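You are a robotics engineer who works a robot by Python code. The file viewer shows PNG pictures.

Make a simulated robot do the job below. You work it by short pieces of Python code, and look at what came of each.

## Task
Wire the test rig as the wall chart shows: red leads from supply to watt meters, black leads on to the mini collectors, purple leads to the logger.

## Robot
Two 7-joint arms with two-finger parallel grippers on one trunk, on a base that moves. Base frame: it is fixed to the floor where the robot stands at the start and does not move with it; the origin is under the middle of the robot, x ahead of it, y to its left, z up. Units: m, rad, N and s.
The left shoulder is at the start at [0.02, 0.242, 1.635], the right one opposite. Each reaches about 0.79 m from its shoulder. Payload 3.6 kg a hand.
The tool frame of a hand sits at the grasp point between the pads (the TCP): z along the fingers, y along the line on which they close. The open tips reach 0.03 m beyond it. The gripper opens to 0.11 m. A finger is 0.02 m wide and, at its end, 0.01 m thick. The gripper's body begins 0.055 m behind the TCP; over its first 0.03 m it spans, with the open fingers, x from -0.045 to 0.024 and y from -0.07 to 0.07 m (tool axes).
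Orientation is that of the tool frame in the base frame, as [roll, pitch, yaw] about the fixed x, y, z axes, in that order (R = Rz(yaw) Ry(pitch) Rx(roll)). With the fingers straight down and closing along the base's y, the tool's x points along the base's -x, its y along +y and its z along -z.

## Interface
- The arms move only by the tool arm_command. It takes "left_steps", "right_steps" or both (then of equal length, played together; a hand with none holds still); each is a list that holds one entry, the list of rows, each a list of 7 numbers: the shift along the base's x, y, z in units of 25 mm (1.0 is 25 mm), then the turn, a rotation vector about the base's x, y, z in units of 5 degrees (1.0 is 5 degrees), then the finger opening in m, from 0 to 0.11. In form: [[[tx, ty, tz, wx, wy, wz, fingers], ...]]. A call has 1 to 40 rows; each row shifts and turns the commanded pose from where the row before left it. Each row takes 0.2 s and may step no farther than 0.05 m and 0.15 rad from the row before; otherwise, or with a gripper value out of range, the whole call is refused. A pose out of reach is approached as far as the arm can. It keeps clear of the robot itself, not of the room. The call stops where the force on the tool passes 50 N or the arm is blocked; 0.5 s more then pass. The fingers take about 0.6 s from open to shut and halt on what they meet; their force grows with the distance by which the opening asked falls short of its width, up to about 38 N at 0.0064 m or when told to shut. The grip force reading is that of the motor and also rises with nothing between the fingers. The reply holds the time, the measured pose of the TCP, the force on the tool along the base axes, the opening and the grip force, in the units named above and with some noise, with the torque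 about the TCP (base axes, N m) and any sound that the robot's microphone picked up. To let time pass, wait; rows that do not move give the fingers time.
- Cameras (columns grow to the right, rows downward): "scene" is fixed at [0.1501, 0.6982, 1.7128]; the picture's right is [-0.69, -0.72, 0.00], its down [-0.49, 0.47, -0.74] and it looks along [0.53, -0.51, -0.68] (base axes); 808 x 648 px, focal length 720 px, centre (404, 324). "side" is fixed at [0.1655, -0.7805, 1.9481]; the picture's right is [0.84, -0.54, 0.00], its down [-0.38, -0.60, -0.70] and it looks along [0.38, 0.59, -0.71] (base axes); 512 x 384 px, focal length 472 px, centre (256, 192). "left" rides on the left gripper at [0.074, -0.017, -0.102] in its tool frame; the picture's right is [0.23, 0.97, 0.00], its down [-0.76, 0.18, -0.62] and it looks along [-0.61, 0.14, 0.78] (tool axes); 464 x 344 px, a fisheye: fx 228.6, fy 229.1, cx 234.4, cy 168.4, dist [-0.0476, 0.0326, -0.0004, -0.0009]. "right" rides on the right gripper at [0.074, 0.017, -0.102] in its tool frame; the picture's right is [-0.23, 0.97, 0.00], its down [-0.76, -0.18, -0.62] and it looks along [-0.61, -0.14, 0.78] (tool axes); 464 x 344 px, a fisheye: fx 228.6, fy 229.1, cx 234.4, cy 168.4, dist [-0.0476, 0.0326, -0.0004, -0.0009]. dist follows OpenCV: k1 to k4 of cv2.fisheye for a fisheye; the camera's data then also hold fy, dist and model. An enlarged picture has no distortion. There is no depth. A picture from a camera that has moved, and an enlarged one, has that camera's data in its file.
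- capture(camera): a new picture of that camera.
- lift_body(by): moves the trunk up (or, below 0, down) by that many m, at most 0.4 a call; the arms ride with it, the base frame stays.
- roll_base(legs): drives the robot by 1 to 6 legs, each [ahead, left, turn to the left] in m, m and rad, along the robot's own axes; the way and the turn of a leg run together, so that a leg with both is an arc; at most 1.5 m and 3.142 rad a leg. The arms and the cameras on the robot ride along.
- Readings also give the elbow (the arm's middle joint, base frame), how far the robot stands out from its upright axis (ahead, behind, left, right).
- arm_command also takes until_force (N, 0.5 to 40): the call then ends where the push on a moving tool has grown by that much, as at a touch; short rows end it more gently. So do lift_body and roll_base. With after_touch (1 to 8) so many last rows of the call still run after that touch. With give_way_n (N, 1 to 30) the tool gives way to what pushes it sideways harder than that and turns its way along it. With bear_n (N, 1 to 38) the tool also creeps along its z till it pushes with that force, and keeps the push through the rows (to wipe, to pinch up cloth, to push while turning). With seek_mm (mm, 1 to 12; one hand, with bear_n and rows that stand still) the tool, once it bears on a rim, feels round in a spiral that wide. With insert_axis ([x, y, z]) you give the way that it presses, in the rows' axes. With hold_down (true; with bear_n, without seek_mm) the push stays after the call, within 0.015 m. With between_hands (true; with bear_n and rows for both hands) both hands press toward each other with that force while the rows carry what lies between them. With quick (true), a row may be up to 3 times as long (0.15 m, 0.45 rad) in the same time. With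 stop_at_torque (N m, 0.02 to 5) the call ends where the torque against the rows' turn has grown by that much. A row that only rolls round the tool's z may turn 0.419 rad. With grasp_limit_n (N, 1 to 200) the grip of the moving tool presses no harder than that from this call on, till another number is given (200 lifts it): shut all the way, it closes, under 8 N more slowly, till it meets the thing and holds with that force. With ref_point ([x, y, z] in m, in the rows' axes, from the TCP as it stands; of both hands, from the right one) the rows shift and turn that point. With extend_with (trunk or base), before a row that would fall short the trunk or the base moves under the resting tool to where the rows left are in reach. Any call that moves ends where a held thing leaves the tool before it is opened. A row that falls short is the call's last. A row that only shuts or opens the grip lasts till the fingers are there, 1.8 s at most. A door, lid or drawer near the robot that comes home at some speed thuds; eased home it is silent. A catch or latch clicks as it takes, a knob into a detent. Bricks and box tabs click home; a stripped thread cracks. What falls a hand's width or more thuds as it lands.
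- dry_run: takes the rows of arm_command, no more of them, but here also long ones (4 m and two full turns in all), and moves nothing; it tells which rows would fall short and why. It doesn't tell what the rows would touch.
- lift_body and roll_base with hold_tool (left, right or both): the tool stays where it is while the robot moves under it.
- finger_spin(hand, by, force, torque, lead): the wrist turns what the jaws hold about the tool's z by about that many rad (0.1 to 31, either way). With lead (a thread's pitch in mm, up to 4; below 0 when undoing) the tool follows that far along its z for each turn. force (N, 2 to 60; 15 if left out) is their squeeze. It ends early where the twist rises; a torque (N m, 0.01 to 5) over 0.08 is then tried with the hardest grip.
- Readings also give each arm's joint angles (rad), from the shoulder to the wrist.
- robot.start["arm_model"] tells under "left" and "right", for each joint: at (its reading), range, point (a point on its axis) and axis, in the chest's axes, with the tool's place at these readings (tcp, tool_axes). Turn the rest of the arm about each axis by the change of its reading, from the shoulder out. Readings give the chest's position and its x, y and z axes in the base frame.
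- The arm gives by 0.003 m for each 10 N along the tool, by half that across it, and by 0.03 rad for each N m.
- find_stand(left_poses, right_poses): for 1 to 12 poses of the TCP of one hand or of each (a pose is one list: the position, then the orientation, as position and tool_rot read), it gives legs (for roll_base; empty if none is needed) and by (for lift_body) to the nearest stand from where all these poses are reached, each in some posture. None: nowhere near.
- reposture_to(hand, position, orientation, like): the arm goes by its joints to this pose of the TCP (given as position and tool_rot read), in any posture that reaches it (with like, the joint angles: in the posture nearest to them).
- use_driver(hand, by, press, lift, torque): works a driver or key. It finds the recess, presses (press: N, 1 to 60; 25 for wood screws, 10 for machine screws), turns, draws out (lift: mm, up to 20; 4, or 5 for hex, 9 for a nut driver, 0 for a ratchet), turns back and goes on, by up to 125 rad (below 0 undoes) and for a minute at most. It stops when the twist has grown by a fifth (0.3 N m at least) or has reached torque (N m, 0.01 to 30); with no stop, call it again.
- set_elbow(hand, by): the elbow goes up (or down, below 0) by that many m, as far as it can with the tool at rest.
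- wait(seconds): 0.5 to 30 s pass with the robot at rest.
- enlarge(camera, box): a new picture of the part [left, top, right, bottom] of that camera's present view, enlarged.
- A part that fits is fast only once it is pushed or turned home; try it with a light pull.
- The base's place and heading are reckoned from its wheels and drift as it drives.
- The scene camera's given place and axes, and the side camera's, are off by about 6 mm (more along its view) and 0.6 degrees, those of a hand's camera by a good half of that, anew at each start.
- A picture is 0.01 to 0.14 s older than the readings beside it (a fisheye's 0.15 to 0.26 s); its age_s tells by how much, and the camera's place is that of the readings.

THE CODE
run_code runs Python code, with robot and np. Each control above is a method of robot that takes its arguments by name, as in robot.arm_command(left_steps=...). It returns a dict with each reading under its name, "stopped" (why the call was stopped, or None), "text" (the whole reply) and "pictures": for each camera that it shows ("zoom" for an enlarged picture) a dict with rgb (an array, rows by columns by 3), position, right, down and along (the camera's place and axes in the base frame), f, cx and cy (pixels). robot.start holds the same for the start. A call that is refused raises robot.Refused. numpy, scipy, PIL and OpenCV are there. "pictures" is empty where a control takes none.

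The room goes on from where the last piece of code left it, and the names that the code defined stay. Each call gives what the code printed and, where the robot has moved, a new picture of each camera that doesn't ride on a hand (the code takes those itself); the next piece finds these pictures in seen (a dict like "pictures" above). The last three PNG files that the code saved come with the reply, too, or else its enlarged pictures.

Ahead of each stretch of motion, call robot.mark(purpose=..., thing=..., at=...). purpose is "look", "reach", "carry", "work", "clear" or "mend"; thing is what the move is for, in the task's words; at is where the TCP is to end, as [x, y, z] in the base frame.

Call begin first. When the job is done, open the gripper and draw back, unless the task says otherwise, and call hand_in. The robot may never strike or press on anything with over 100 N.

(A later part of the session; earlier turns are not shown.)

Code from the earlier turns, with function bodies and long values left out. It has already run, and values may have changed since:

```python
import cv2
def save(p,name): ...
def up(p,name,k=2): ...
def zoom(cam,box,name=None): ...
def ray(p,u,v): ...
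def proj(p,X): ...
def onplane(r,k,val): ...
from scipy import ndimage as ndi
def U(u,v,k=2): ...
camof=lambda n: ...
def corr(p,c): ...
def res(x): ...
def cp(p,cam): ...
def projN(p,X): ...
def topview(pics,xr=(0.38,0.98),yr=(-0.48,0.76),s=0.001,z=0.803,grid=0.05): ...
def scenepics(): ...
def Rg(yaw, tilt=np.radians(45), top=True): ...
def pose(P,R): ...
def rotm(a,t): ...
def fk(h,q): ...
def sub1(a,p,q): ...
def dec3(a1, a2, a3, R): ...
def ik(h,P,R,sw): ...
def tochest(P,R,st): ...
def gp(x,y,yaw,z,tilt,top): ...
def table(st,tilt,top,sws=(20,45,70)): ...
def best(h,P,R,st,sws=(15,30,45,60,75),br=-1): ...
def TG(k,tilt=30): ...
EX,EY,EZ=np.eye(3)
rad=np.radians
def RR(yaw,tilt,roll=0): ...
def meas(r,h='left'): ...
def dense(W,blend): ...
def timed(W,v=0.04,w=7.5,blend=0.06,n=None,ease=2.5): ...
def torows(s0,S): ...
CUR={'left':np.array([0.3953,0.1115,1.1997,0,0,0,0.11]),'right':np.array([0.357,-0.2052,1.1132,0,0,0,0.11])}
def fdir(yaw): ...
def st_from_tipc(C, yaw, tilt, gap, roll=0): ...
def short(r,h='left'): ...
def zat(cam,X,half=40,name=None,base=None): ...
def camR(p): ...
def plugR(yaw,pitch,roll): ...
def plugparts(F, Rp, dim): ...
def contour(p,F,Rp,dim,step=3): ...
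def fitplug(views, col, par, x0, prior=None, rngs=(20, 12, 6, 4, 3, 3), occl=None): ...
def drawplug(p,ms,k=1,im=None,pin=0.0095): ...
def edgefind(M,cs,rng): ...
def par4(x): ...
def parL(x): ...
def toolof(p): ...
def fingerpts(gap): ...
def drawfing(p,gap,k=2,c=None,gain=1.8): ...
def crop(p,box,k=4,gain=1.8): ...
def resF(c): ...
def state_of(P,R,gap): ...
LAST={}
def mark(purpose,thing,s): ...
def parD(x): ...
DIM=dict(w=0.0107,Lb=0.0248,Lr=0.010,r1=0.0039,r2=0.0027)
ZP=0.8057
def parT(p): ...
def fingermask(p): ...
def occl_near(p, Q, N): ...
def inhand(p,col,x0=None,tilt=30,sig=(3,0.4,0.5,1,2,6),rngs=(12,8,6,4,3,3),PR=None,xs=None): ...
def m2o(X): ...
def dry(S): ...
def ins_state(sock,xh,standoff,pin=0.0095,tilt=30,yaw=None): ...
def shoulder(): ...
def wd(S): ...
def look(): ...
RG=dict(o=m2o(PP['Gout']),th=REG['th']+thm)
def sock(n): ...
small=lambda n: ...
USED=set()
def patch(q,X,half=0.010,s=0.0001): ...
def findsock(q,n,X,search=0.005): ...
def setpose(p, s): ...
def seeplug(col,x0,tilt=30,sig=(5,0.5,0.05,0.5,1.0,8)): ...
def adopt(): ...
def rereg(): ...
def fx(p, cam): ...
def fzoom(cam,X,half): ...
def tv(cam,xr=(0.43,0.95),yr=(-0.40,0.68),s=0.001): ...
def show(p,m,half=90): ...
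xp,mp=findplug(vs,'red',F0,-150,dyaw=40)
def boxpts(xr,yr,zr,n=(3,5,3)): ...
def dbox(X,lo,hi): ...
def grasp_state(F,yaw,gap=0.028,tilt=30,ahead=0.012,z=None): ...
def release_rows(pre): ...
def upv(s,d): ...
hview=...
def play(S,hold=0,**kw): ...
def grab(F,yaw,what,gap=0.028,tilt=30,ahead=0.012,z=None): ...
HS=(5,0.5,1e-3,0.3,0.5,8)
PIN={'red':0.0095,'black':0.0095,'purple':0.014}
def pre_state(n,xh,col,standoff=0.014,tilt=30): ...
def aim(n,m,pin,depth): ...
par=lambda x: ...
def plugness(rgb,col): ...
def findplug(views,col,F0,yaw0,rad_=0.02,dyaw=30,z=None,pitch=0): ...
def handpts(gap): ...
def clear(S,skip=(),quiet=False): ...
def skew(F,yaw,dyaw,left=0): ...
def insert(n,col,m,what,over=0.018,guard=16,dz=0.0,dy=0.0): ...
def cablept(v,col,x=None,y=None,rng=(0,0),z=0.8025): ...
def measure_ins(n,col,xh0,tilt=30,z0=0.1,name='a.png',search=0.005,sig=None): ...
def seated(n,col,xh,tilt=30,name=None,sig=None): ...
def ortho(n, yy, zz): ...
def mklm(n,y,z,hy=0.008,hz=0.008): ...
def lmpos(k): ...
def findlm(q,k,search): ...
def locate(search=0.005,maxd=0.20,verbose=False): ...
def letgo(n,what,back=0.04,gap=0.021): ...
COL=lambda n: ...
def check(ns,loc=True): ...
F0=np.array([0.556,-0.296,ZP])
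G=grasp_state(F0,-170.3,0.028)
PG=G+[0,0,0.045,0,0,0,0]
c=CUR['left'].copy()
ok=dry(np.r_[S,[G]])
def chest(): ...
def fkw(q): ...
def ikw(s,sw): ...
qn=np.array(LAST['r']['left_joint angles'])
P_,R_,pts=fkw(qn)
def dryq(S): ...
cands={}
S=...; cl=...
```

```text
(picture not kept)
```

```python
mark('reach','red lead plug',G);r=play(cands['e']);v=hview(F0-0.014*fdir(-170));xa2,ma2=findplug([v],'red',F0,-170,rad_=0.012,dyaw=9);im1=drawplug(v,ma2);save(im1,'a.png')
if not r['stopped'] and np.linalg.norm(ma2[0]-F0)<0.006 and r['left_joint angles'][5]<0:
    r=grab(ma2[0],xa2[2],'red lead plug');XH,m,q=seeplug('red',np.array([12,0,0,0,0,0]),sig=HS);save(np.hstack([im1,drawplug(q,m)]),'a.png')
```

```text
t=101.4 rows=27 stop=None F=[0.5, 1.0, 0.0] gap=0.0273 grip=0.0 q=[ 1.24  0.36 -1.57  1.44  2.12 -1.44 -0.92] off [ 3.1  0.1 -0.3 -0.3  0.3 -0.4] chest z 1.2369
plug [ 555.5 -297.3 -170.     1. ] (150, 152, 0.18) coarse 0.53 [ 556. -297. -170.]
t=103.3 rows=7 stop=None F=[0.0, 0.0, 0.9] gap=0.0097 grip=37.9 q=[ 1.16  0.33 -1.56  1.35  2.04 -1.39 -1.  ] off [ 0.4  0.6  1.3 -0.2  0.1 -0.1] chest z 1.2369
in hand [ 9.13 -0.79 -0.   -1.21  1.29  1.03] (122, 181, 0.21)
at 103 s; pictures: scene, side, a.png
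```

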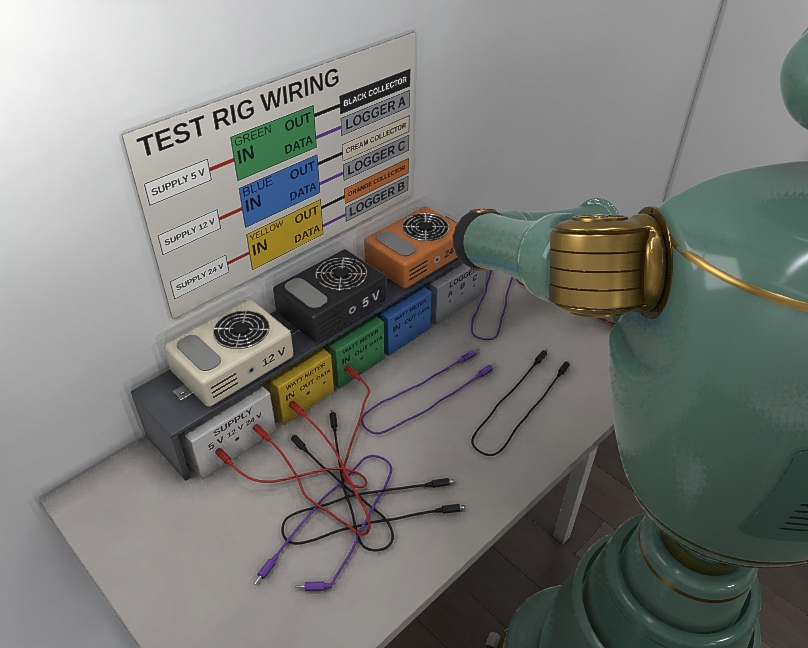

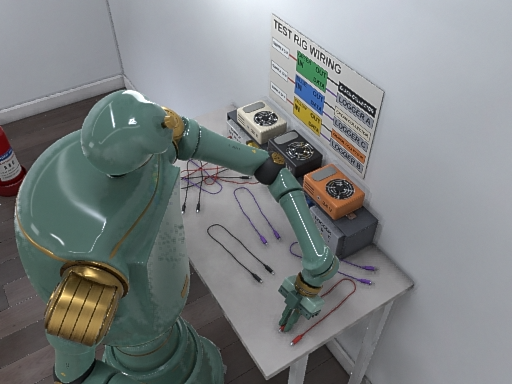

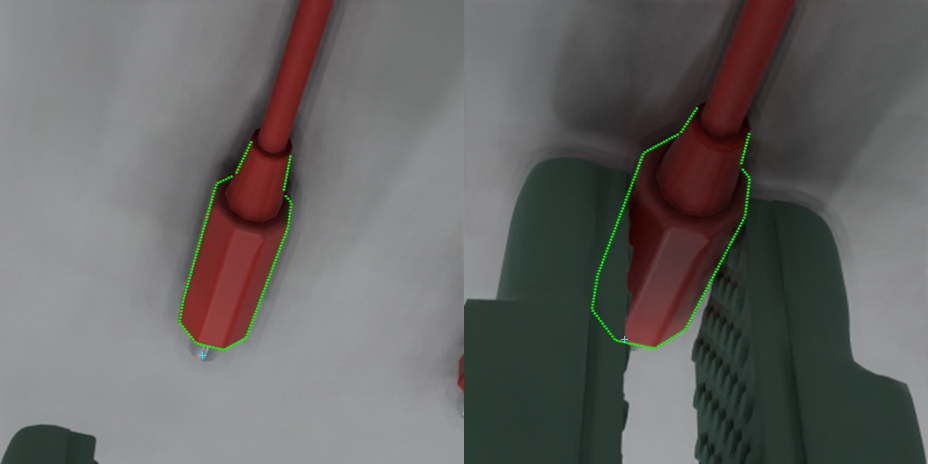

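```python
def z0_now(zp=None):
    s=LAST['meas'];return 1e3*((ZP if zp is None else zp)-(s[2]+0.03*RR(*s[3:6])[2,2]))+0.1
z0=z0_now();print(z0);seeplug('red',np.array([11.5,0,z0,0,0,0]),sig=(5,.05,3,.05,.5,8));XH,m,q=seeplug('red',np.array([11.5,0,z0,0,0,0]),sig=HS)
T=pre_state('Bin',XH,'red');c=CUR['left'].copy()
S=timed([c,c+[0.015,0.01,0.09,6,0,0,0],[0.69,-0.12,0.96,-80,25,0,0],T+[-0.025,-0.025,0.035,-8,-2,0,0],T],blend=0.07)
cl,w=clear(S[1:]);mark('carry','red lead plug to blue watt meter IN',T)
if cl>0.008 and w>0.25 and dry(S):
    r=play(S);XH,m=measure_ins('Bin','red',XH,z0=z0)
```

```text
-1.2761928953637258
in hand [10.35 -0.61 -0.57 -1.32  2.1   0.74] (124, 184, 0.22)
in hand [11.83 -0.39 -1.28 -1.49  3.08  0.61] (130, 185, 0.36)
clear {'table': (0.0313, 'finger', 0), 'rig': (0.0267, 'finger', 25), 'wall': (0.1867, 'finger', 25), 'plug': (0.0919, 'finger', 25)} wrist dist 0.264..0.489
dry: 27 every row is in reach
t=109.2 rows=27 stop=None F=[0.6, 0.3, -0.3] gap=0.0097 grip=37.7 q=[ 0.97  1.4  -1.64  2.26  0.8  -1.45  2.36] off [ 0.3 -1.6 -0.9 -0.1  0.  -0. ] chest z 1.2348
rig shift mm/deg [ 0.42  0.42  0.66  0.01  0.2  -0.26] sd [0.11 0.08 0.05] sockets ['Ydata', 'Gout', 'Gdata', 'Bout', 'Bdata', 'LA', 'LB'] labels 13 res max 2.8
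in hand [ 9.36 -0.72 -0.28 -1.13  1.23  0.44] (103, 182, 0.21)
in hand [11.51 -0.47 -1.28 -1.47  2.76 -0.2 ] (107, 185, 0.46)
socket - tip mm [14.72  1.72  0.52]
at 109 s; pictures: scene, side, a.png
```

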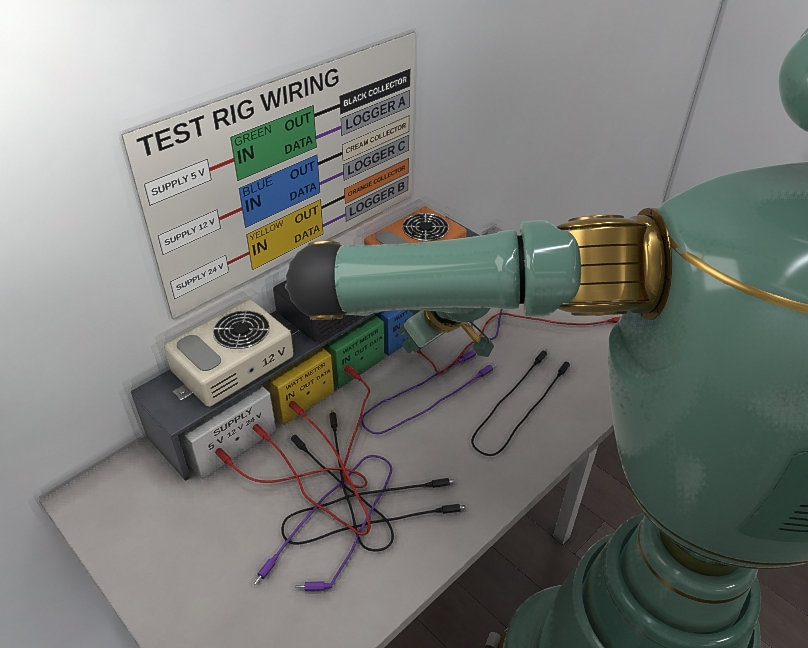

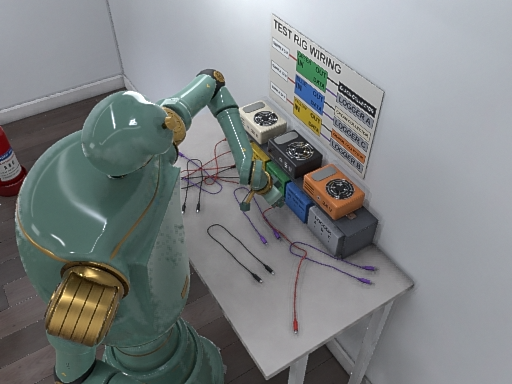

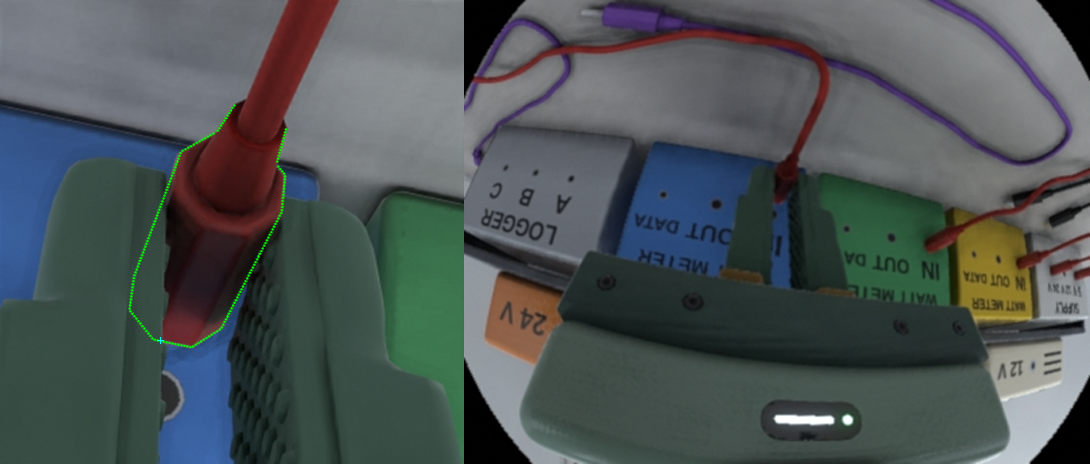

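```python
r=insert('Bin','red',m,'red lead plug into blue watt meter IN');d=seated('Bin','red',XH)
if 'snap' in r['text'] and abs(d[0])<1.8:
    r=letgo('Bin','red lead plug in blue IN')
    F0=onplane(ray(fx(seen['side'],'side'),296,330),2,ZP);vsd=fzoom('side',F0,43);xa,ma=findplug([vsd],'red',F0,-125,rad_=0.03,dyaw=45)
    save(np.hstack([check(['Bin']),cv2.resize(show(vsd,ma),(300,300))]),'a.png')
```

```text
t=112.8 rows=19 stop=stopped in row 16 (left hand): the force on the tool changed by as much as was asked; the commanded pose now lies on the row's line, as far along as the tool got F=[-3.5, 0.0, 0.8] gap=0.0096 grip=38.4 q=[ 0.99  1.42 -1.61  2.19  0.84 -1.37  2.25] off [-18.1  -1.1  -0.1  -0.1  -0.5  -0.1] chest z 1.2348
  >> heard: snap
   resynced
short of home mm [ 0.1  0.8 -0.4]
rig shift mm/deg [ 0.03 -0.23  0.06  0.06  0.   -0.03] sd [0.09 0.07 0.04] sockets ['Ydata', 'Gout', 'Gdata', 'Bout', 'Bdata', 'LA', 'LB'] labels 14 res max 3.7
in hand [11.57 -0.13 -1.28 -0.56  2.9   0.11] (102, 184, 0.3)
socket - plug front mm [-0.11 -0.25 -0.27]
t=114.6 rows=6 stop=None F=[-0.5, -0.2, 0.1] gap=0.0207 grip=0.0 q=[ 1.01  1.48 -1.57  2.34  0.91 -1.49  2.3 ] off [0.9 1.6 0.4 0.3 0.6 0.2] chest z 1.2348
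plug [ 5.883e+02 -3.194e+02 -1.196e+02  5.000e-01] (44, 48, 0.09) coarse 0.50 [ 589.3 -318.  -119. ]
rig shift mm/deg [-1.16 -0.26  1.48  0.05  0.17 -0.1 ] sd [0.08 0.09 0.05] sockets ['Yout', 'Ydata', 'Gout', 'Gdata', 'Bout', 'Bdata', 'LA', 'LB'] labels 15 res max 2.5
   Bin out by mm / yaw / pitch / roll [-0.7 -1.4  3.3 -2.9] (202, 202, 0.77)
at 115 s; pictures: scene, side, a.png
```

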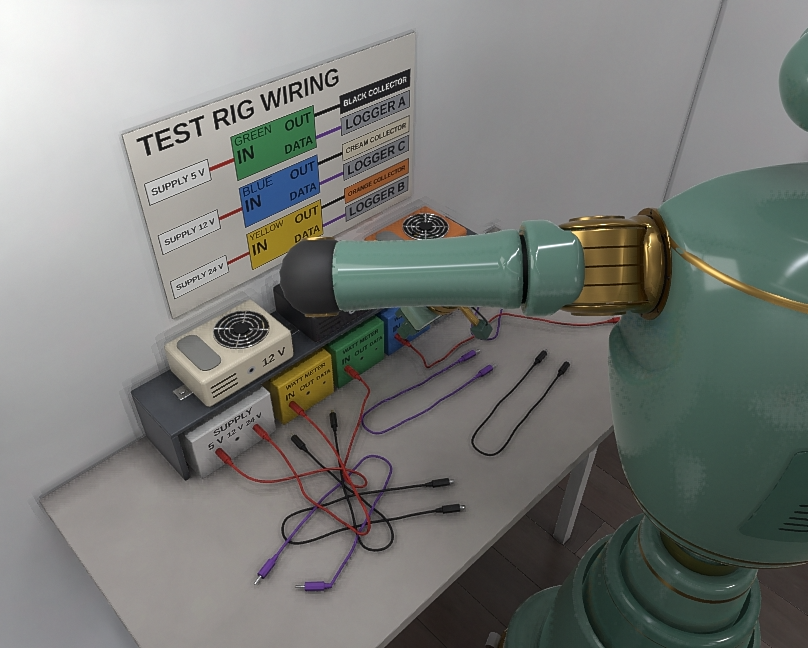

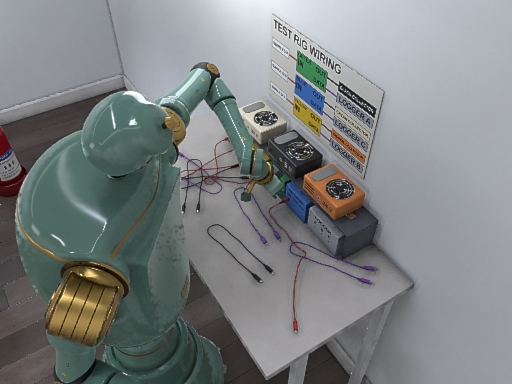

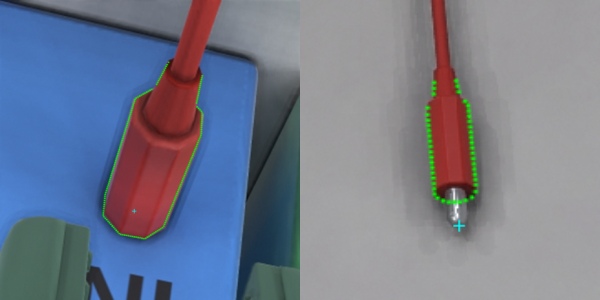

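```python
def travel(W,G,what,blend=0.07,v=0.04,skip=(),minc=0.008):
    S=timed([CUR['left']]+[np.array(w,float) for w in W],blend=blend,v=v);SS=np.r_[S,[G]] if G is not None else S
    cl,w=clear(SS,skip)
    if cl<minc or w<0.25: print('NOT MOVED');return None
    if G is not None:
        n=max(1,int(np.ceil(np.linalg.norm((G-S[-1])[:3])/0.04)));SS=np.r_[S,[S[-1]+(G-S[-1])*(i+1)/n for i in range(n)]]
    t=robot.dry_run(left_steps=[torows(CUR['left'],SS[:40])])['text']
    if 'every row' not in t: print('NOT MOVED',t);return None
    mark(*what,G if G is not None else S[-1]);return play(S)
def pick(F0,yaw0,col,W,gap=0.028,tilt=30,auto=True,h=0.045):
    global XH,z0,xp,mp
    G=grasp_state(F0,yaw0,gap,tilt);PG=G+[0,0,h,0,0,0,0]
    r=travel([list(w)+[gap] if len(w)==6 else w for w in W(PG)]+[PG],G,('reach',col+' lead plug'))
    if r is None: return None
    v=hview(F0-0.014*fdir(yaw0));xp,mp=findplug([v],col,F0,yaw0,rad_=0.012,dyaw=12);im1=drawplug(v,mp,pin=PIN[col]);save(im1,'a.png')
    if auto and not r['stopped'] and np.linalg.norm(mp[0]-F0)<0.007 and abs(xp[2]-yaw0)<6:
        r=grab(mp[0],xp[2],col+' lead plug',gap=gap,tilt=tilt);z0=z0_now()
        XH,m,q=seeplug(col,np.array([12,0,z0,0,0,(xp[3]+22.5)%45-22.5 if abs(xp[3])>12 else 0]),tilt=tilt,sig=HS if col!='black' else HB);save(np.hstack([im1,drawplug(q,m,pin=PIN[col])]),'a.png')
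    return r
HB=(5,0.1,1e-3,0.1,0.1,5)
r=pick(ma[0],xa[2],'red',lambda PG:[[0.72,-0.06,0.925,-40,28,0],PG+[0.02,0.04,0.03,10,0,0,0]])
```

```text
clear {'table': (0.0005, 'finger', 19), 'rig': (0.0238, 'finger', 0), 'wall': (0.1838, 'finger', 0), 'plug': (0.0279, 'finger', 0)} wrist dist 0.270..0.445
t=118.9 rows=19 stop=None F=[-0.8, 0.6, 0.4] gap=0.0278 grip=0.0 q=[ 1.27  0.54 -1.68  1.77  1.49 -0.96  0.1 ] off [ 1.  -0.8  0.4 -0.1 -0.1  0. ] chest z 1.2346
plug [ 588.6 -316.8 -119.7    1.1] (160, 160, 0.18) coarse 0.52 [ 588.3 -317.4 -119.6]
t=120.6 rows=7 stop=None F=[0.9, -0.2, 0.3] gap=0.01 grip=38.0 q=[ 1.18  0.52 -1.69  1.68  1.43 -0.88  0.01] off [ 0.5 -0.6 -0.6  0.2  0.3 -0. ] chest z 1.2346
in hand [11.45 -0.52  0.55 -1.3   1.98 -0.19] (125, 182, 0.19)
at 121 s; pictures: scene, side, a.png
```

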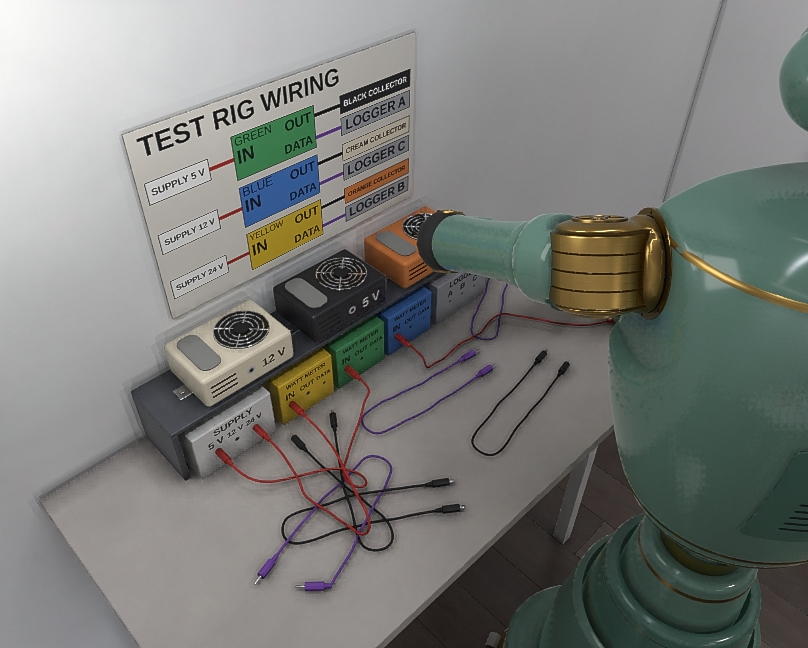

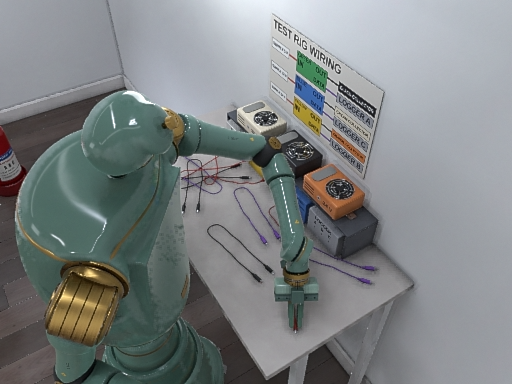

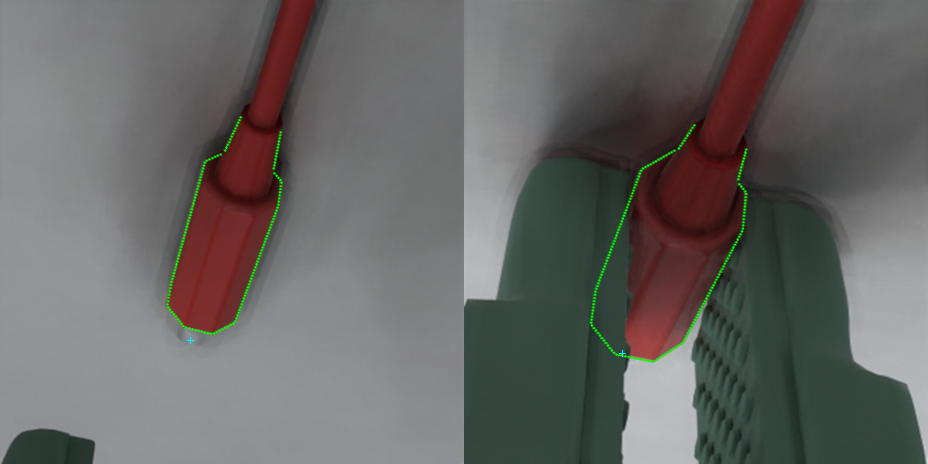

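```python
z0=0.2;XH[2]=z0;XH[0]=12.1;T=pre_state('S12',XH,'red');c=CUR['left'].copy()
r=travel([c+[0.015,0.01,0.09,4,0,0,0],[0.70,-0.12,0.985,-70,22,0,0],[0.715,0.10,0.94,-25,14,0,0],[0.66,0.30,0.935,0,18,0,0],[0.64,0.40,0.91,1,30,0,0],T+[-0.04,0,0.008,0,0,0,0],T],None,('carry','red lead plug to supply 12 V'),blend=0.08)
if r: XH,m=measure_ins('S12','red',XH,z0=z0)
```

```text
clear {'table': (0.0081, 'finger', 0), 'rig': (0.0269, 'finger', 26), 'wall': (0.1869, 'finger', 26), 'plug': (0.0134, 'finger', 25)} wrist dist 0.242..0.440
NOT MOVED
at 121 s; pictures: none, as the robot has not moved
```

```python
r=travel([c+[0.015,0.01,0.09,4,0,0,0],[0.71,-0.13,0.97,-70,22,0,0],[0.73,0.10,0.93,-25,12,0,0],[0.68,0.30,0.925,0,16,0,0],[0.64,0.40,0.905,1,30,0,0],T+[-0.04,0,0.008,0,0,0,0],T],None,('carry','red lead plug to supply 12 V'),blend=0.08)
if r: XH,m=measure_ins('S12','red',XH,z0=z0)
```

```text
clear {'table': (0.0081, 'finger', 0), 'rig': (0.0269, 'finger', 26), 'wall': (0.1869, 'finger', 26), 'plug': (0.0134, 'finger', 25)} wrist dist 0.264..0.440
t=126.6 rows=27 stop=None F=[-0.3, -0.7, 0.3] gap=0.0099 grip=37.5 q=[ 1.42  2.18 -2.24  1.8   0.87 -0.25  1.  ] off [1.3 0.6 0.7 0.1 0.1 0. ] chest z 1.2346
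rig shift mm/deg [ 0.08 -0.91 -0.1   0.06  0.03 -0.14] sd [0.63 0.17 0.25] sockets ['Yout', 'Ydata'] labels 7 res max 0.3
in hand [11.87 -0.16  0.3  -0.47  2.39  0.42] (114, 181, 0.31)
in hand [12.09 -0.14  0.2  -0.51  2.54  0.49] (116, 181, 0.34)
socket - tip mm [13.6  -0.92 -0.79]
at 127 s; pictures: scene, side, a.png
```

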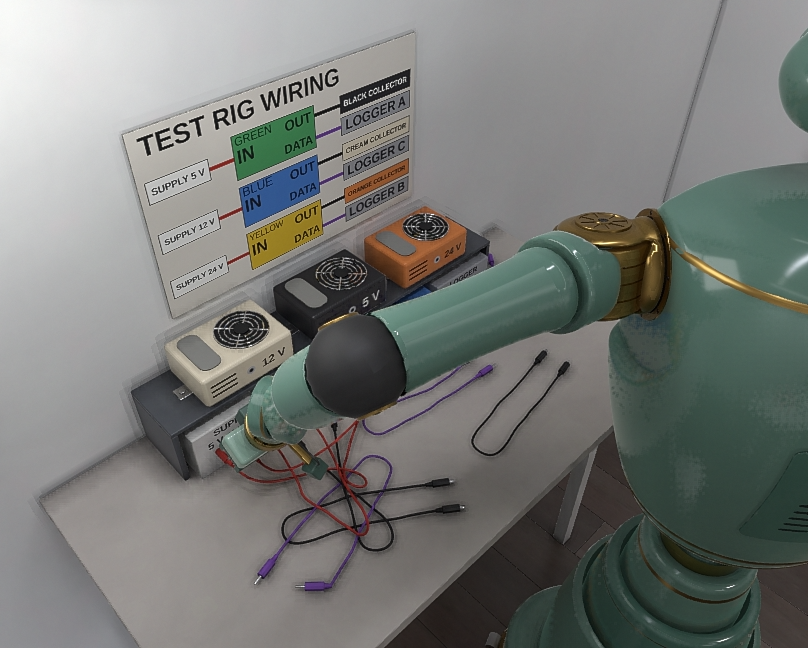

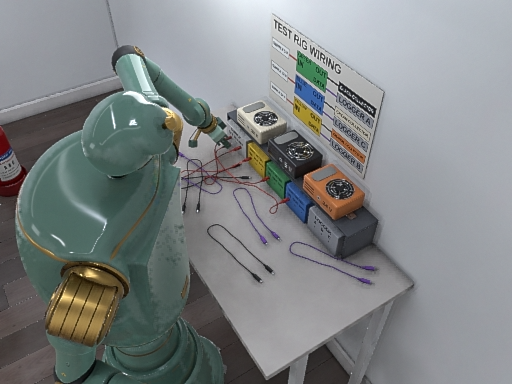

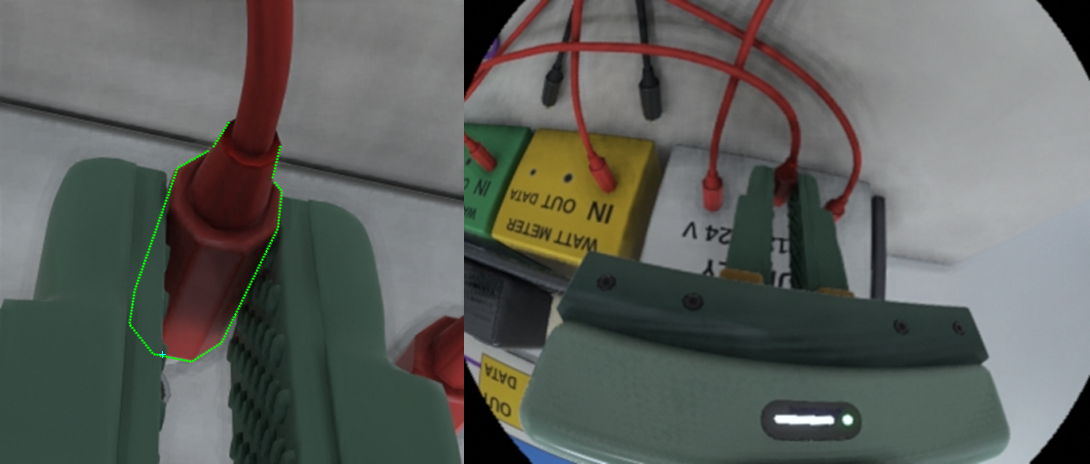

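```python
r=insert('S12','red',m,'red lead plug into supply 12 V');d=seated('S12','red',XH)
if 'snap' in r['text'] and abs(d[0])<2.2:
    r=letgo('S12','red lead plug in supply 12 V',gap=0.019)
    save(check(['S5','S12','S24']),'a.png');up(LAST['p'],'b.png');save(tv('side',yr=(-0.38,0.55),xr=(0.44,0.94)),'c.png')
```

```text
t=130.4 rows=19 stop=stopped in row 16 (left hand): the force on the tool changed by as much as was asked; the commanded pose now lies on the row's line, as far along as the tool got F=[-4.3, 3.1, 4.7] gap=0.0099 grip=37.9 q=[ 1.35  2.09 -2.2   1.74  0.94 -0.22  1.01] off [-16.5  -0.1   1.2   0.2  -0.4   0.2] chest z 1.2361
  >> heard: snap
   resynced
short of home mm [-1.5 -0.2 -1.8]
rig shift mm/deg [ 1.69 -0.59  0.98  0.1   0.04 -0.17] sd [0.5  0.15 0.22] sockets ['Yout', 'Ydata'] labels 7 res max 0.4
in hand [ 1.243e+01  1.000e-02  2.000e-01 -3.300e-01  3.300e+00 -3.000e-02] (104, 182, 0.3)
socket - plug front mm [-0.07 -0.3  -0.06]
t=132.4 rows=6 stop=None F=[-0.1, -0.4, 1.4] gap=0.0188 grip=0.1 q=[ 1.23  2.2  -2.09  1.87  0.96 -0.22  0.99] off [-0.7 -0.6 -2.5 -0.2  0.3 -0.2] chest z 1.2336
rig shift mm/deg [ 0.42 -0.69  0.74  0.04  0.02 -0.14] sd [0.45 0.12 0.27] sockets ['Yout', 'Ydata'] labels 7 res max 0.5
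   S5 out by mm / yaw / pitch / roll [-0.3 -1.3  2.3  2.4] (184, 201, 0.67)
   S12 out by mm / yaw / pitch / roll [-0.3 -0.6  3.2 -4.4] (197, 197, 0.6)
   S24 out by mm / yaw / pitch / roll [-0.5  0.6  3.1 18.9] (208, 208, 0.75)
at 132 s; pictures: scene, side, a.png, b.png, c.png
```

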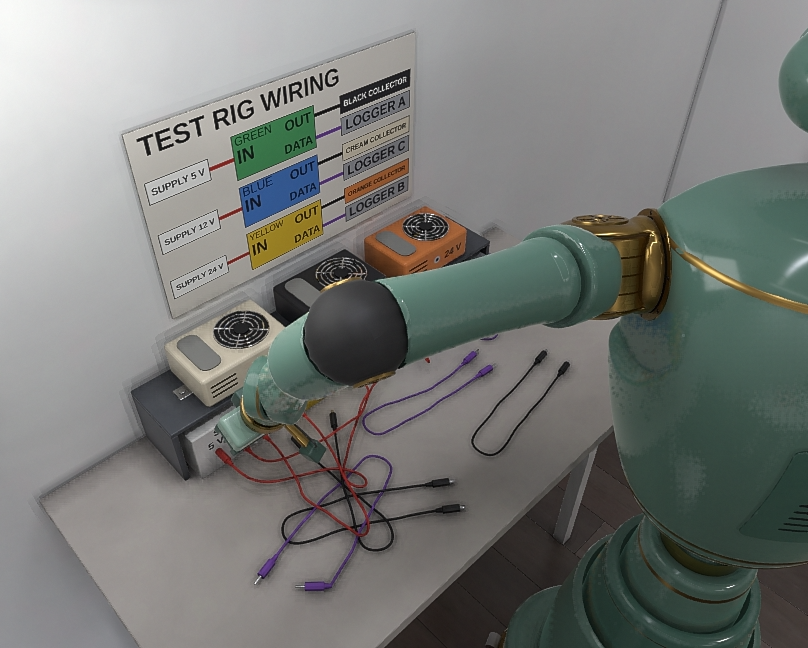

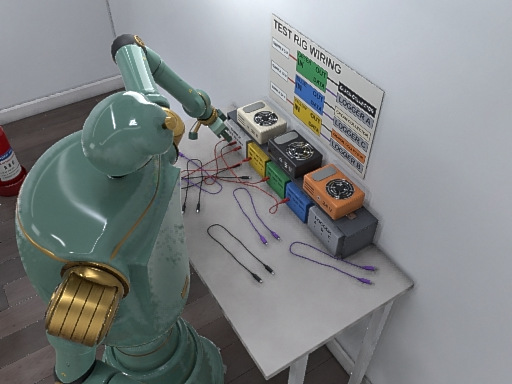

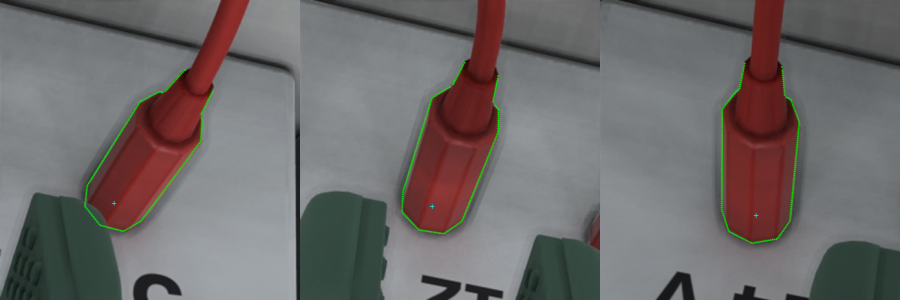

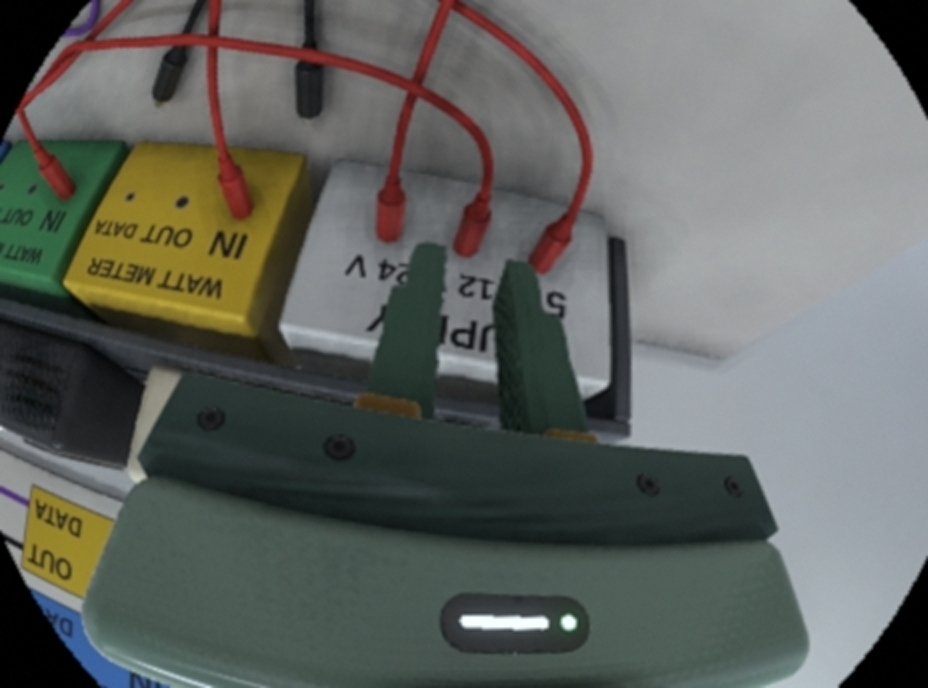

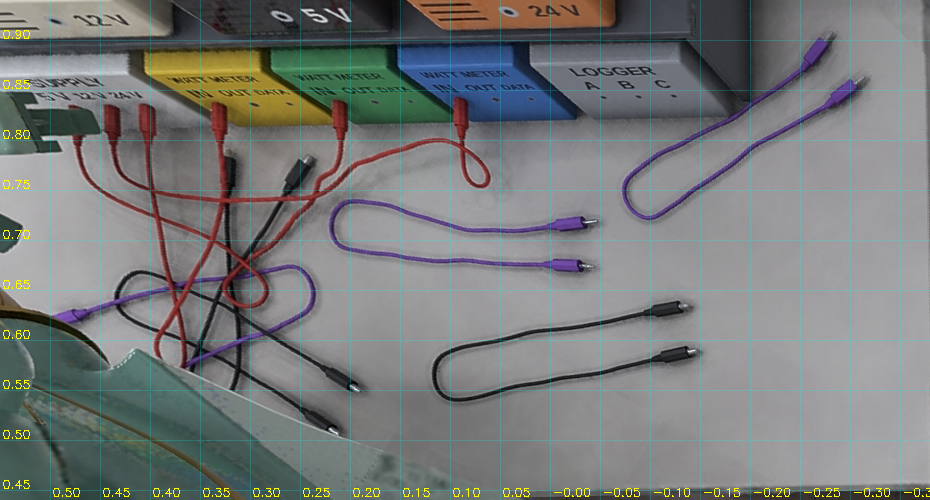

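```python
def occup(views,col,xr,yr,zr,s=0.002,th=0.25):
    g=[np.arange(a,b,s) for a,b in (xr,yr,zr)];X=np.stack(np.meshgrid(*g,indexing='ij'),-1);ok=np.ones(X.shape[:3],bool)
    for p in views:
        M=ndi.maximum_filter(plugness(p['rgb'],col),max(2,int(p['f']/np.linalg.norm(X.mean((0,1,2))-p['position'])*0.002)));uv=projN(p,X)
        ok&=ndi.map_coordinates(M,[uv[...,1],uv[...,0]],order=1,cval=0)>th
    return X[ok]
hb=cp(setpose(LAST['p'],CUR['left']),'left');vsd=fzoom('side',[0.75,0.28,0.82],43)
O=occup([hb,vsd],'red',(0.68,0.80),(0.20,0.36),(0.80,0.86))
for y_ in np.arange(0.21,0.36,0.02):
    o=O[np.abs(O[:,1]-y_)<0.0015]
    if len(o):
        from scipy.cluster.hierarchy import fclusterdata
        lab=fclusterdata(o,0.005,'distance') if len(o)>1 else np.ones(1,int);print(round(y_,2),[o[lab==l].mean(0)[[0,2]].round(3).tolist() for l in set(lab)])
v=hview(np.array([0.768,0.319,ZP]),30);xk,mk=findplug([v],'black',np.array([0.783,0.319,ZP]),0,rad_=0.012,dyaw=12)
save(np.hstack([drawplug(v,mk),cv2.resize(vsd['rgb'],(619,464))]),'a.png')
```

```text
0.21 [[0.791, 0.855], [0.739, 0.801], [0.743, 0.824]]
0.23 [[0.736, 0.817]]
0.25 [[0.794, 0.85], [0.723, 0.811], [0.728, 0.833]]
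0.27 [[0.727, 0.832], [0.793, 0.851]]
0.29 [[0.787, 0.847], [0.726, 0.833]]
0.31 [[0.728, 0.836], [0.797, 0.831]]
0.33 [[0.755, 0.802], [0.727, 0.838]]
0.35 [[0.727, 0.841]]
plug [781.2 320.6  -1.8  -1.6] (136, 178, 0.21) coarse 0.79 [781. 321.  -3.]
at 132 s; pictures: a.png
```

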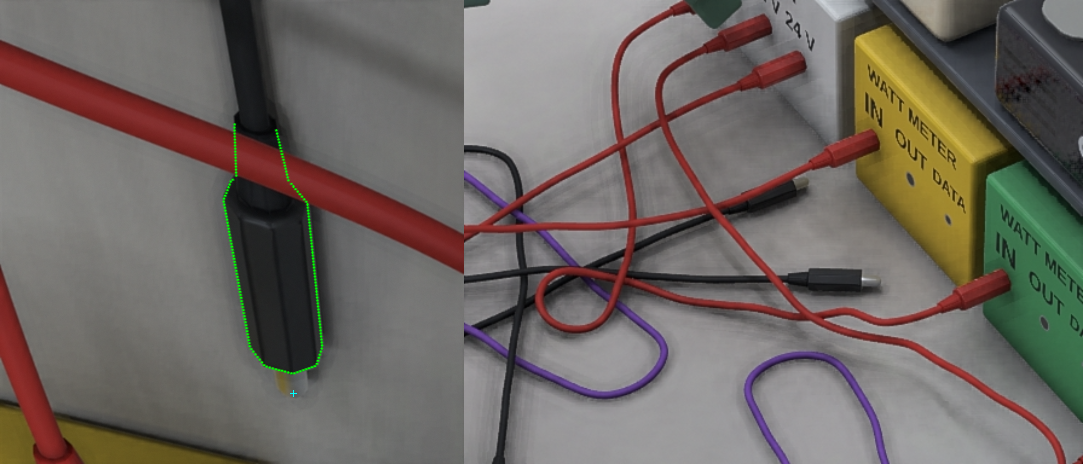

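```python
G=grasp_state(mk[0],xk[2],0.020);c=CUR['left'].copy()
a1=G+[0,0.012,0.062,0,0,0,-0.004];a2=G+[0,0.007,0.016,0,0,0,-0.004];a3=G+[0,0,0.013,0,0,0,0]
S=list(timed([c,a1+[0,0.02,0.004,0,0,0,0],a1+[0,0,-0.015,0,0,0,0],a2],v=0.02,blend=0.02))+[a3,(a3+G)/2,G];Gc=G.copy();Gc[6]=0
cl,w=clear(S);mark('reach','black lead plug',G)
if cl>0.004 and dry(S):
    r=play(S+[G,Gc]);z0=min(z0_now(),0.3);XH,m,q=seeplug('black',np.array([12,0,z0,0,0,0]),sig=HB)
    save(np.hstack([drawplug(q,m),cv2.resize(LAST['p']['rgb'],(626,464),interpolation=cv2.INTER_CUBIC)]),'a.png')
```

```text
clear {'table': (0.0005, 'finger', 10), 'rig': (0.0242, 'finger', 0), 'wall': (0.1842, 'finger', 0), 'plug': (0.0068, 'finger', 8)} wrist dist 0.367..0.401
dry: 11 every row is in reach
t=135.2 rows=13 stop=stopped in row 12 (left hand): the force on the tool passed its limit at 63 N (the readings are from after the stop); the commanded pose is now the measured one F=[-1.4, 0.3, 2.5] gap=0.0202 grip=0.0 q=[ 1.76  2.22 -2.46  1.95  0.65 -0.55  1.2 ] off [ 1.3 -1.2 -0.8 -0.2  0.   0. ] chest z 1.2338
  >> stops so far: 1, the hardest at 63 N
   resynced
in hand [ 1.121e+01 -1.900e-01  3.000e-01 -6.200e-01  1.000e-02  3.100e+00] (73, 175, 0.22)
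at 135 s; hardest force stop 63 N; pictures: scene, side, a.png
```

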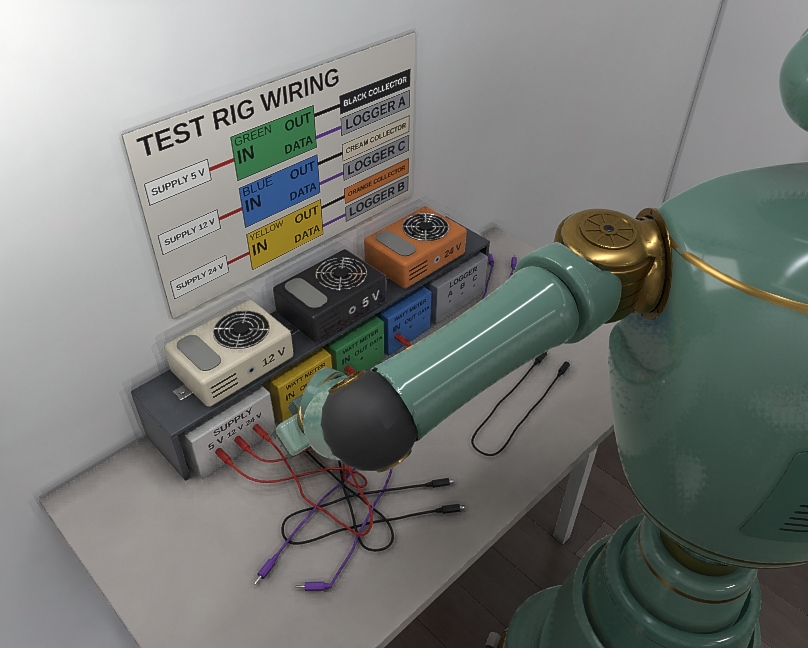

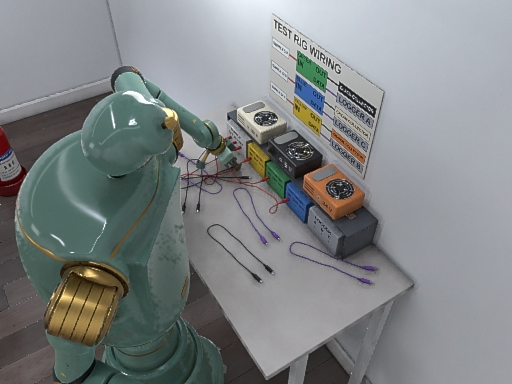

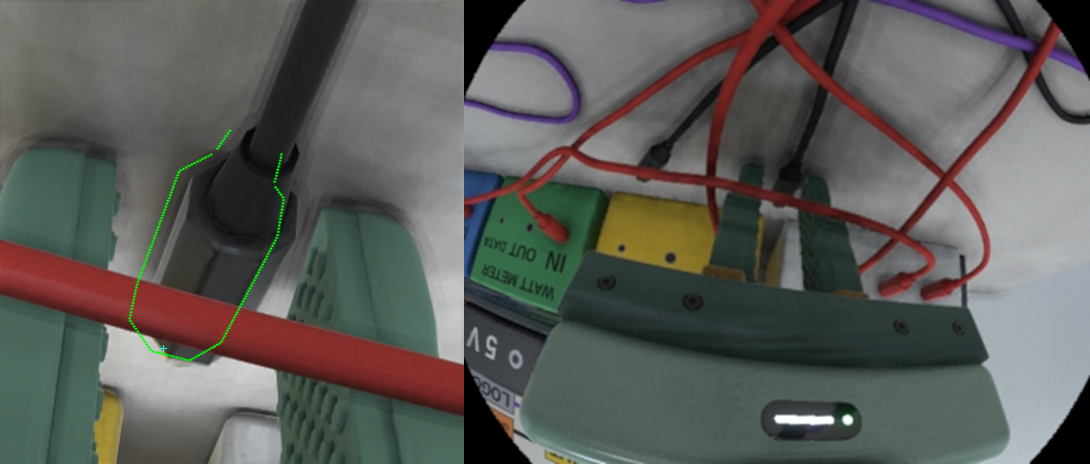

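```python
def descent(G,start=None,v=0.018):
    start=CUR['left'] if start is None else start;up_=lambda h:G+[0,0,h,0,0,0,0]
    W=[start,up_(0.018),up_(0.004)] if start[2]-G[2]>0.025 else [start,up_(0.004)]
    return list(timed(W,v=v,blend=0.015,ease=2))+[up_(0.0022),up_(0.001),up_(0.0002)]
def grab(F,yaw,what,gap=0.028,tilt=30,ahead=0.012,z=None):
    G=grasp_state(F,yaw,gap,tilt,ahead,z);mark('reach',what,G);S=descent(G);Gc=S[-1].copy();Gc[6]=0
    return play(S+[Gc])
c=CUR['left'].copy();c[6]=0.020;CUR['left']=c.copy();a=c+[-0.0005,0.001,0.0009,0,0,0,0];b=a.copy();b[6]=0
mark('reach','black lead plug',a);r=play([a,a,b]);z0=min(z0_now(),0.3);print(z0)
save(np.hstack([zoom('left',[205,100,275,170])['rgb'],cv2.resize(LAST['p']['rgb'],(626,464),interpolation=cv2.INTER_CUBIC)]),'a.png')
```

```text
t=136.1 rows=3 stop=None F=[-0.2, -0.2, -0.1] gap=0.0099 grip=38.1 q=[ 1.76  2.22 -2.46  1.95  0.65 -0.54  1.2 ] off [-0.6 -0.1 -0.8  0.2 -0.1  0. ] chest z 1.2337
  >> stops so far: 1, the hardest at 63 N
0.3
at 136 s; pictures: scene, side, a.png
```

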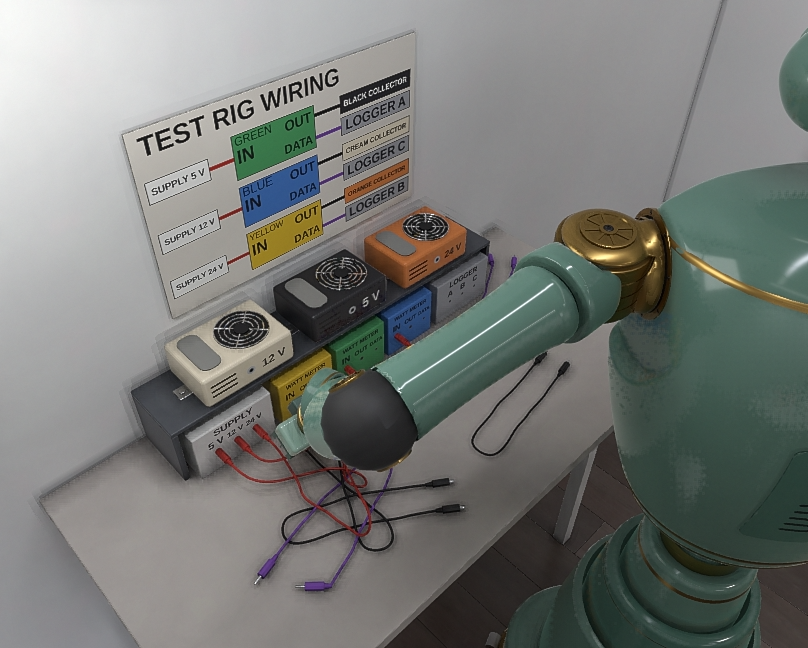

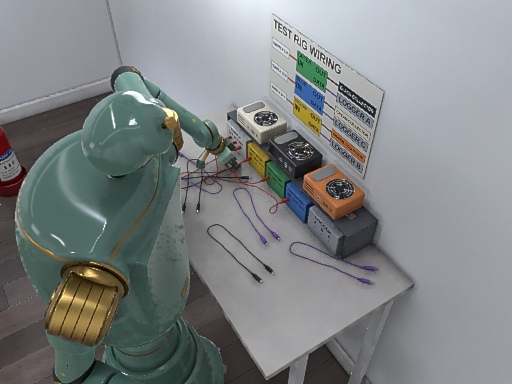

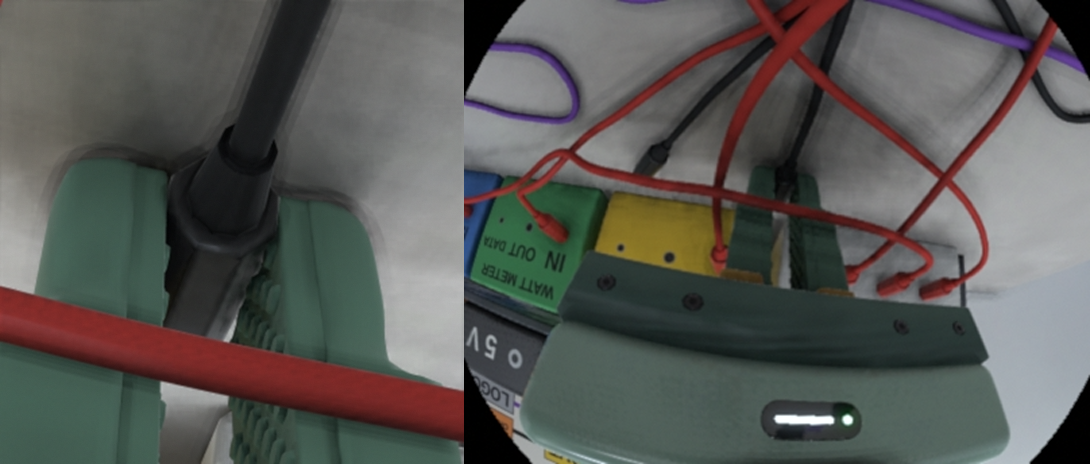

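```python
z0=0.0;XH=np.array([12.6,0,z0,0,0,0]);T=pre_state('Ccream',XH,'black');c=CUR['left'].copy()
r=travel([c+[0,0.004,0.02,0,0,0,0],c+[0.002,0.010,0.075,1,0,0,0],T+[-0.016,-0.003,0,0,0,0,0],T],None,('carry','black lead plug to cream collector'),blend=0.02,v=0.02,minc=0.005)
if r: XH,m=measure_ins('Ccream','black',XH,z0=z0,sig=HB)
```

```text
clear {'table': (0.0037, 'finger', 0), 'rig': (0.0274, 'finger', 9), 'wall': (0.1687, 'finger', 9), 'plug': (0.0087, 'finger', 1)} wrist dist 0.343..0.384
t=138.6 rows=10 stop=None F=[0.3, -0.5, -0.3] gap=0.0099 grip=37.8 q=[ 1.19  2.3  -1.82  2.1   1.16 -0.52  1.01] off [-2.4 -0.4  0.7 -0.   0.2  0.1] chest z 1.234
  >> stops so far: 1, the hardest at 63 N
rig shift mm/deg [ 2.35 -0.4  -0.12  0.01  0.14 -0.09] sd [0.12 0.09 0.12] sockets ['Yout', 'Ydata', 'Gout', 'Cblack'] labels 14 res max 1.1
in hand [10.43 -0.38  1.08  0.05 -0.06  0.9 ] (71, 174, 0.25)
in hand [12.78 -0.03  0.    0.06  1.35  0.04] (71, 174, 0.3)
socket - tip mm [16.98 -0.35 -0.69]
at 139 s; pictures: scene, side, a.png
```

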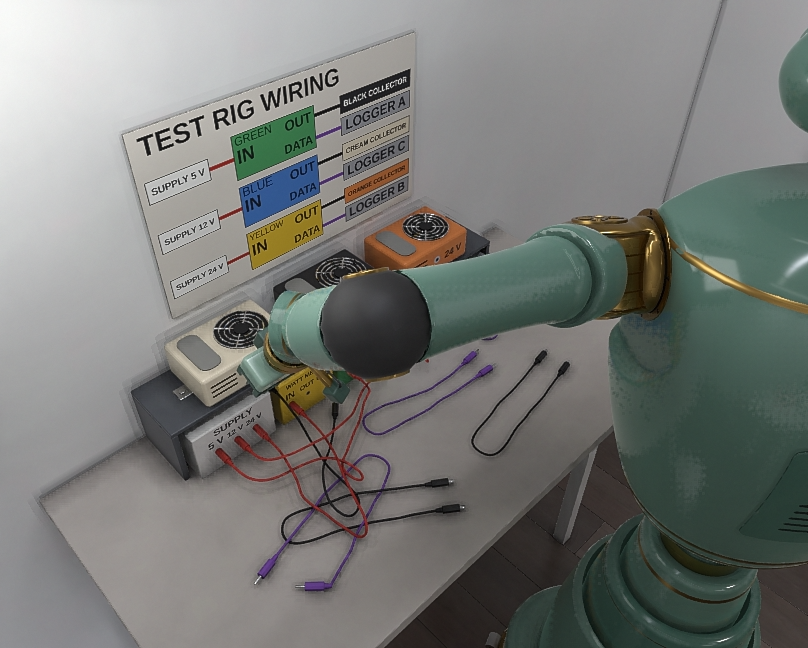

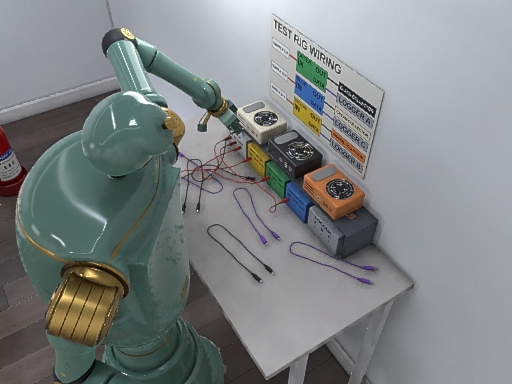

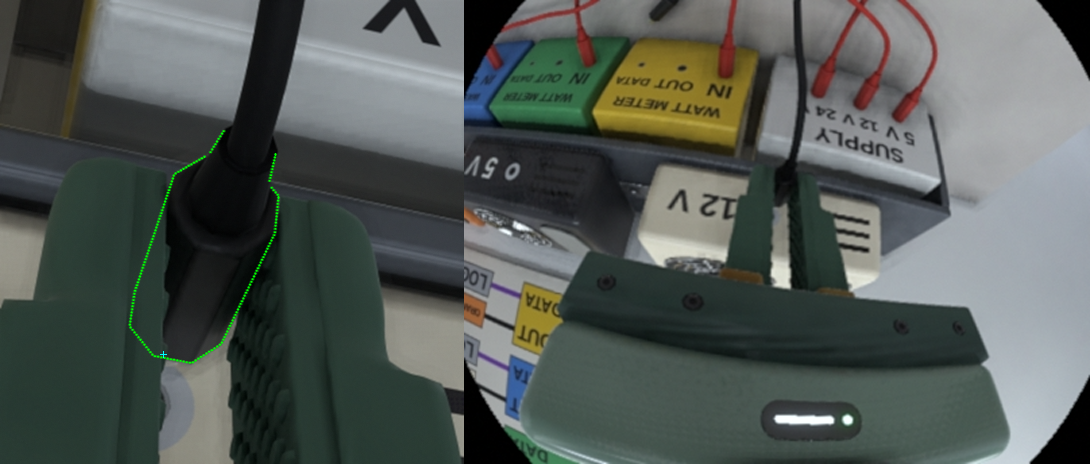

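```python
def ringcheck(n,rs=(0.0032,0.0072)):
    q=LAST['hq'];X=LAST['mv'](sock(n));Rz=rotm(EZ,RG['th']);a=np.linspace(0,2*np.pi,40);uv0=proj(q,X).astype(int);k=4
    x0,y0=max(0,uv0[0]-60),min(344,max(0,uv0[1]-60));im=cv2.resize(np.clip(q['rgb'][y0:y0+120,x0:x0+120]*1.6,0,255).astype(np.uint8),None,fx=k,fy=k,interpolation=cv2.INTER_CUBIC)
    for r_ in rs:
        for uv in projN(q,X+r_*(np.cos(a)[:,None]*Rz[:,1]+np.sin(a)[:,None]*EZ)): cv2.circle(im,tuple(np.round(((uv-[x0,y0]+0.5)*k-0.5)*16).astype(int)),14,(255,0,0),-1,cv2.LINE_AA,4)
    return im
save(ringcheck('Ccream'),'a.png')
```

```text
at 139 s; pictures: a.png
```

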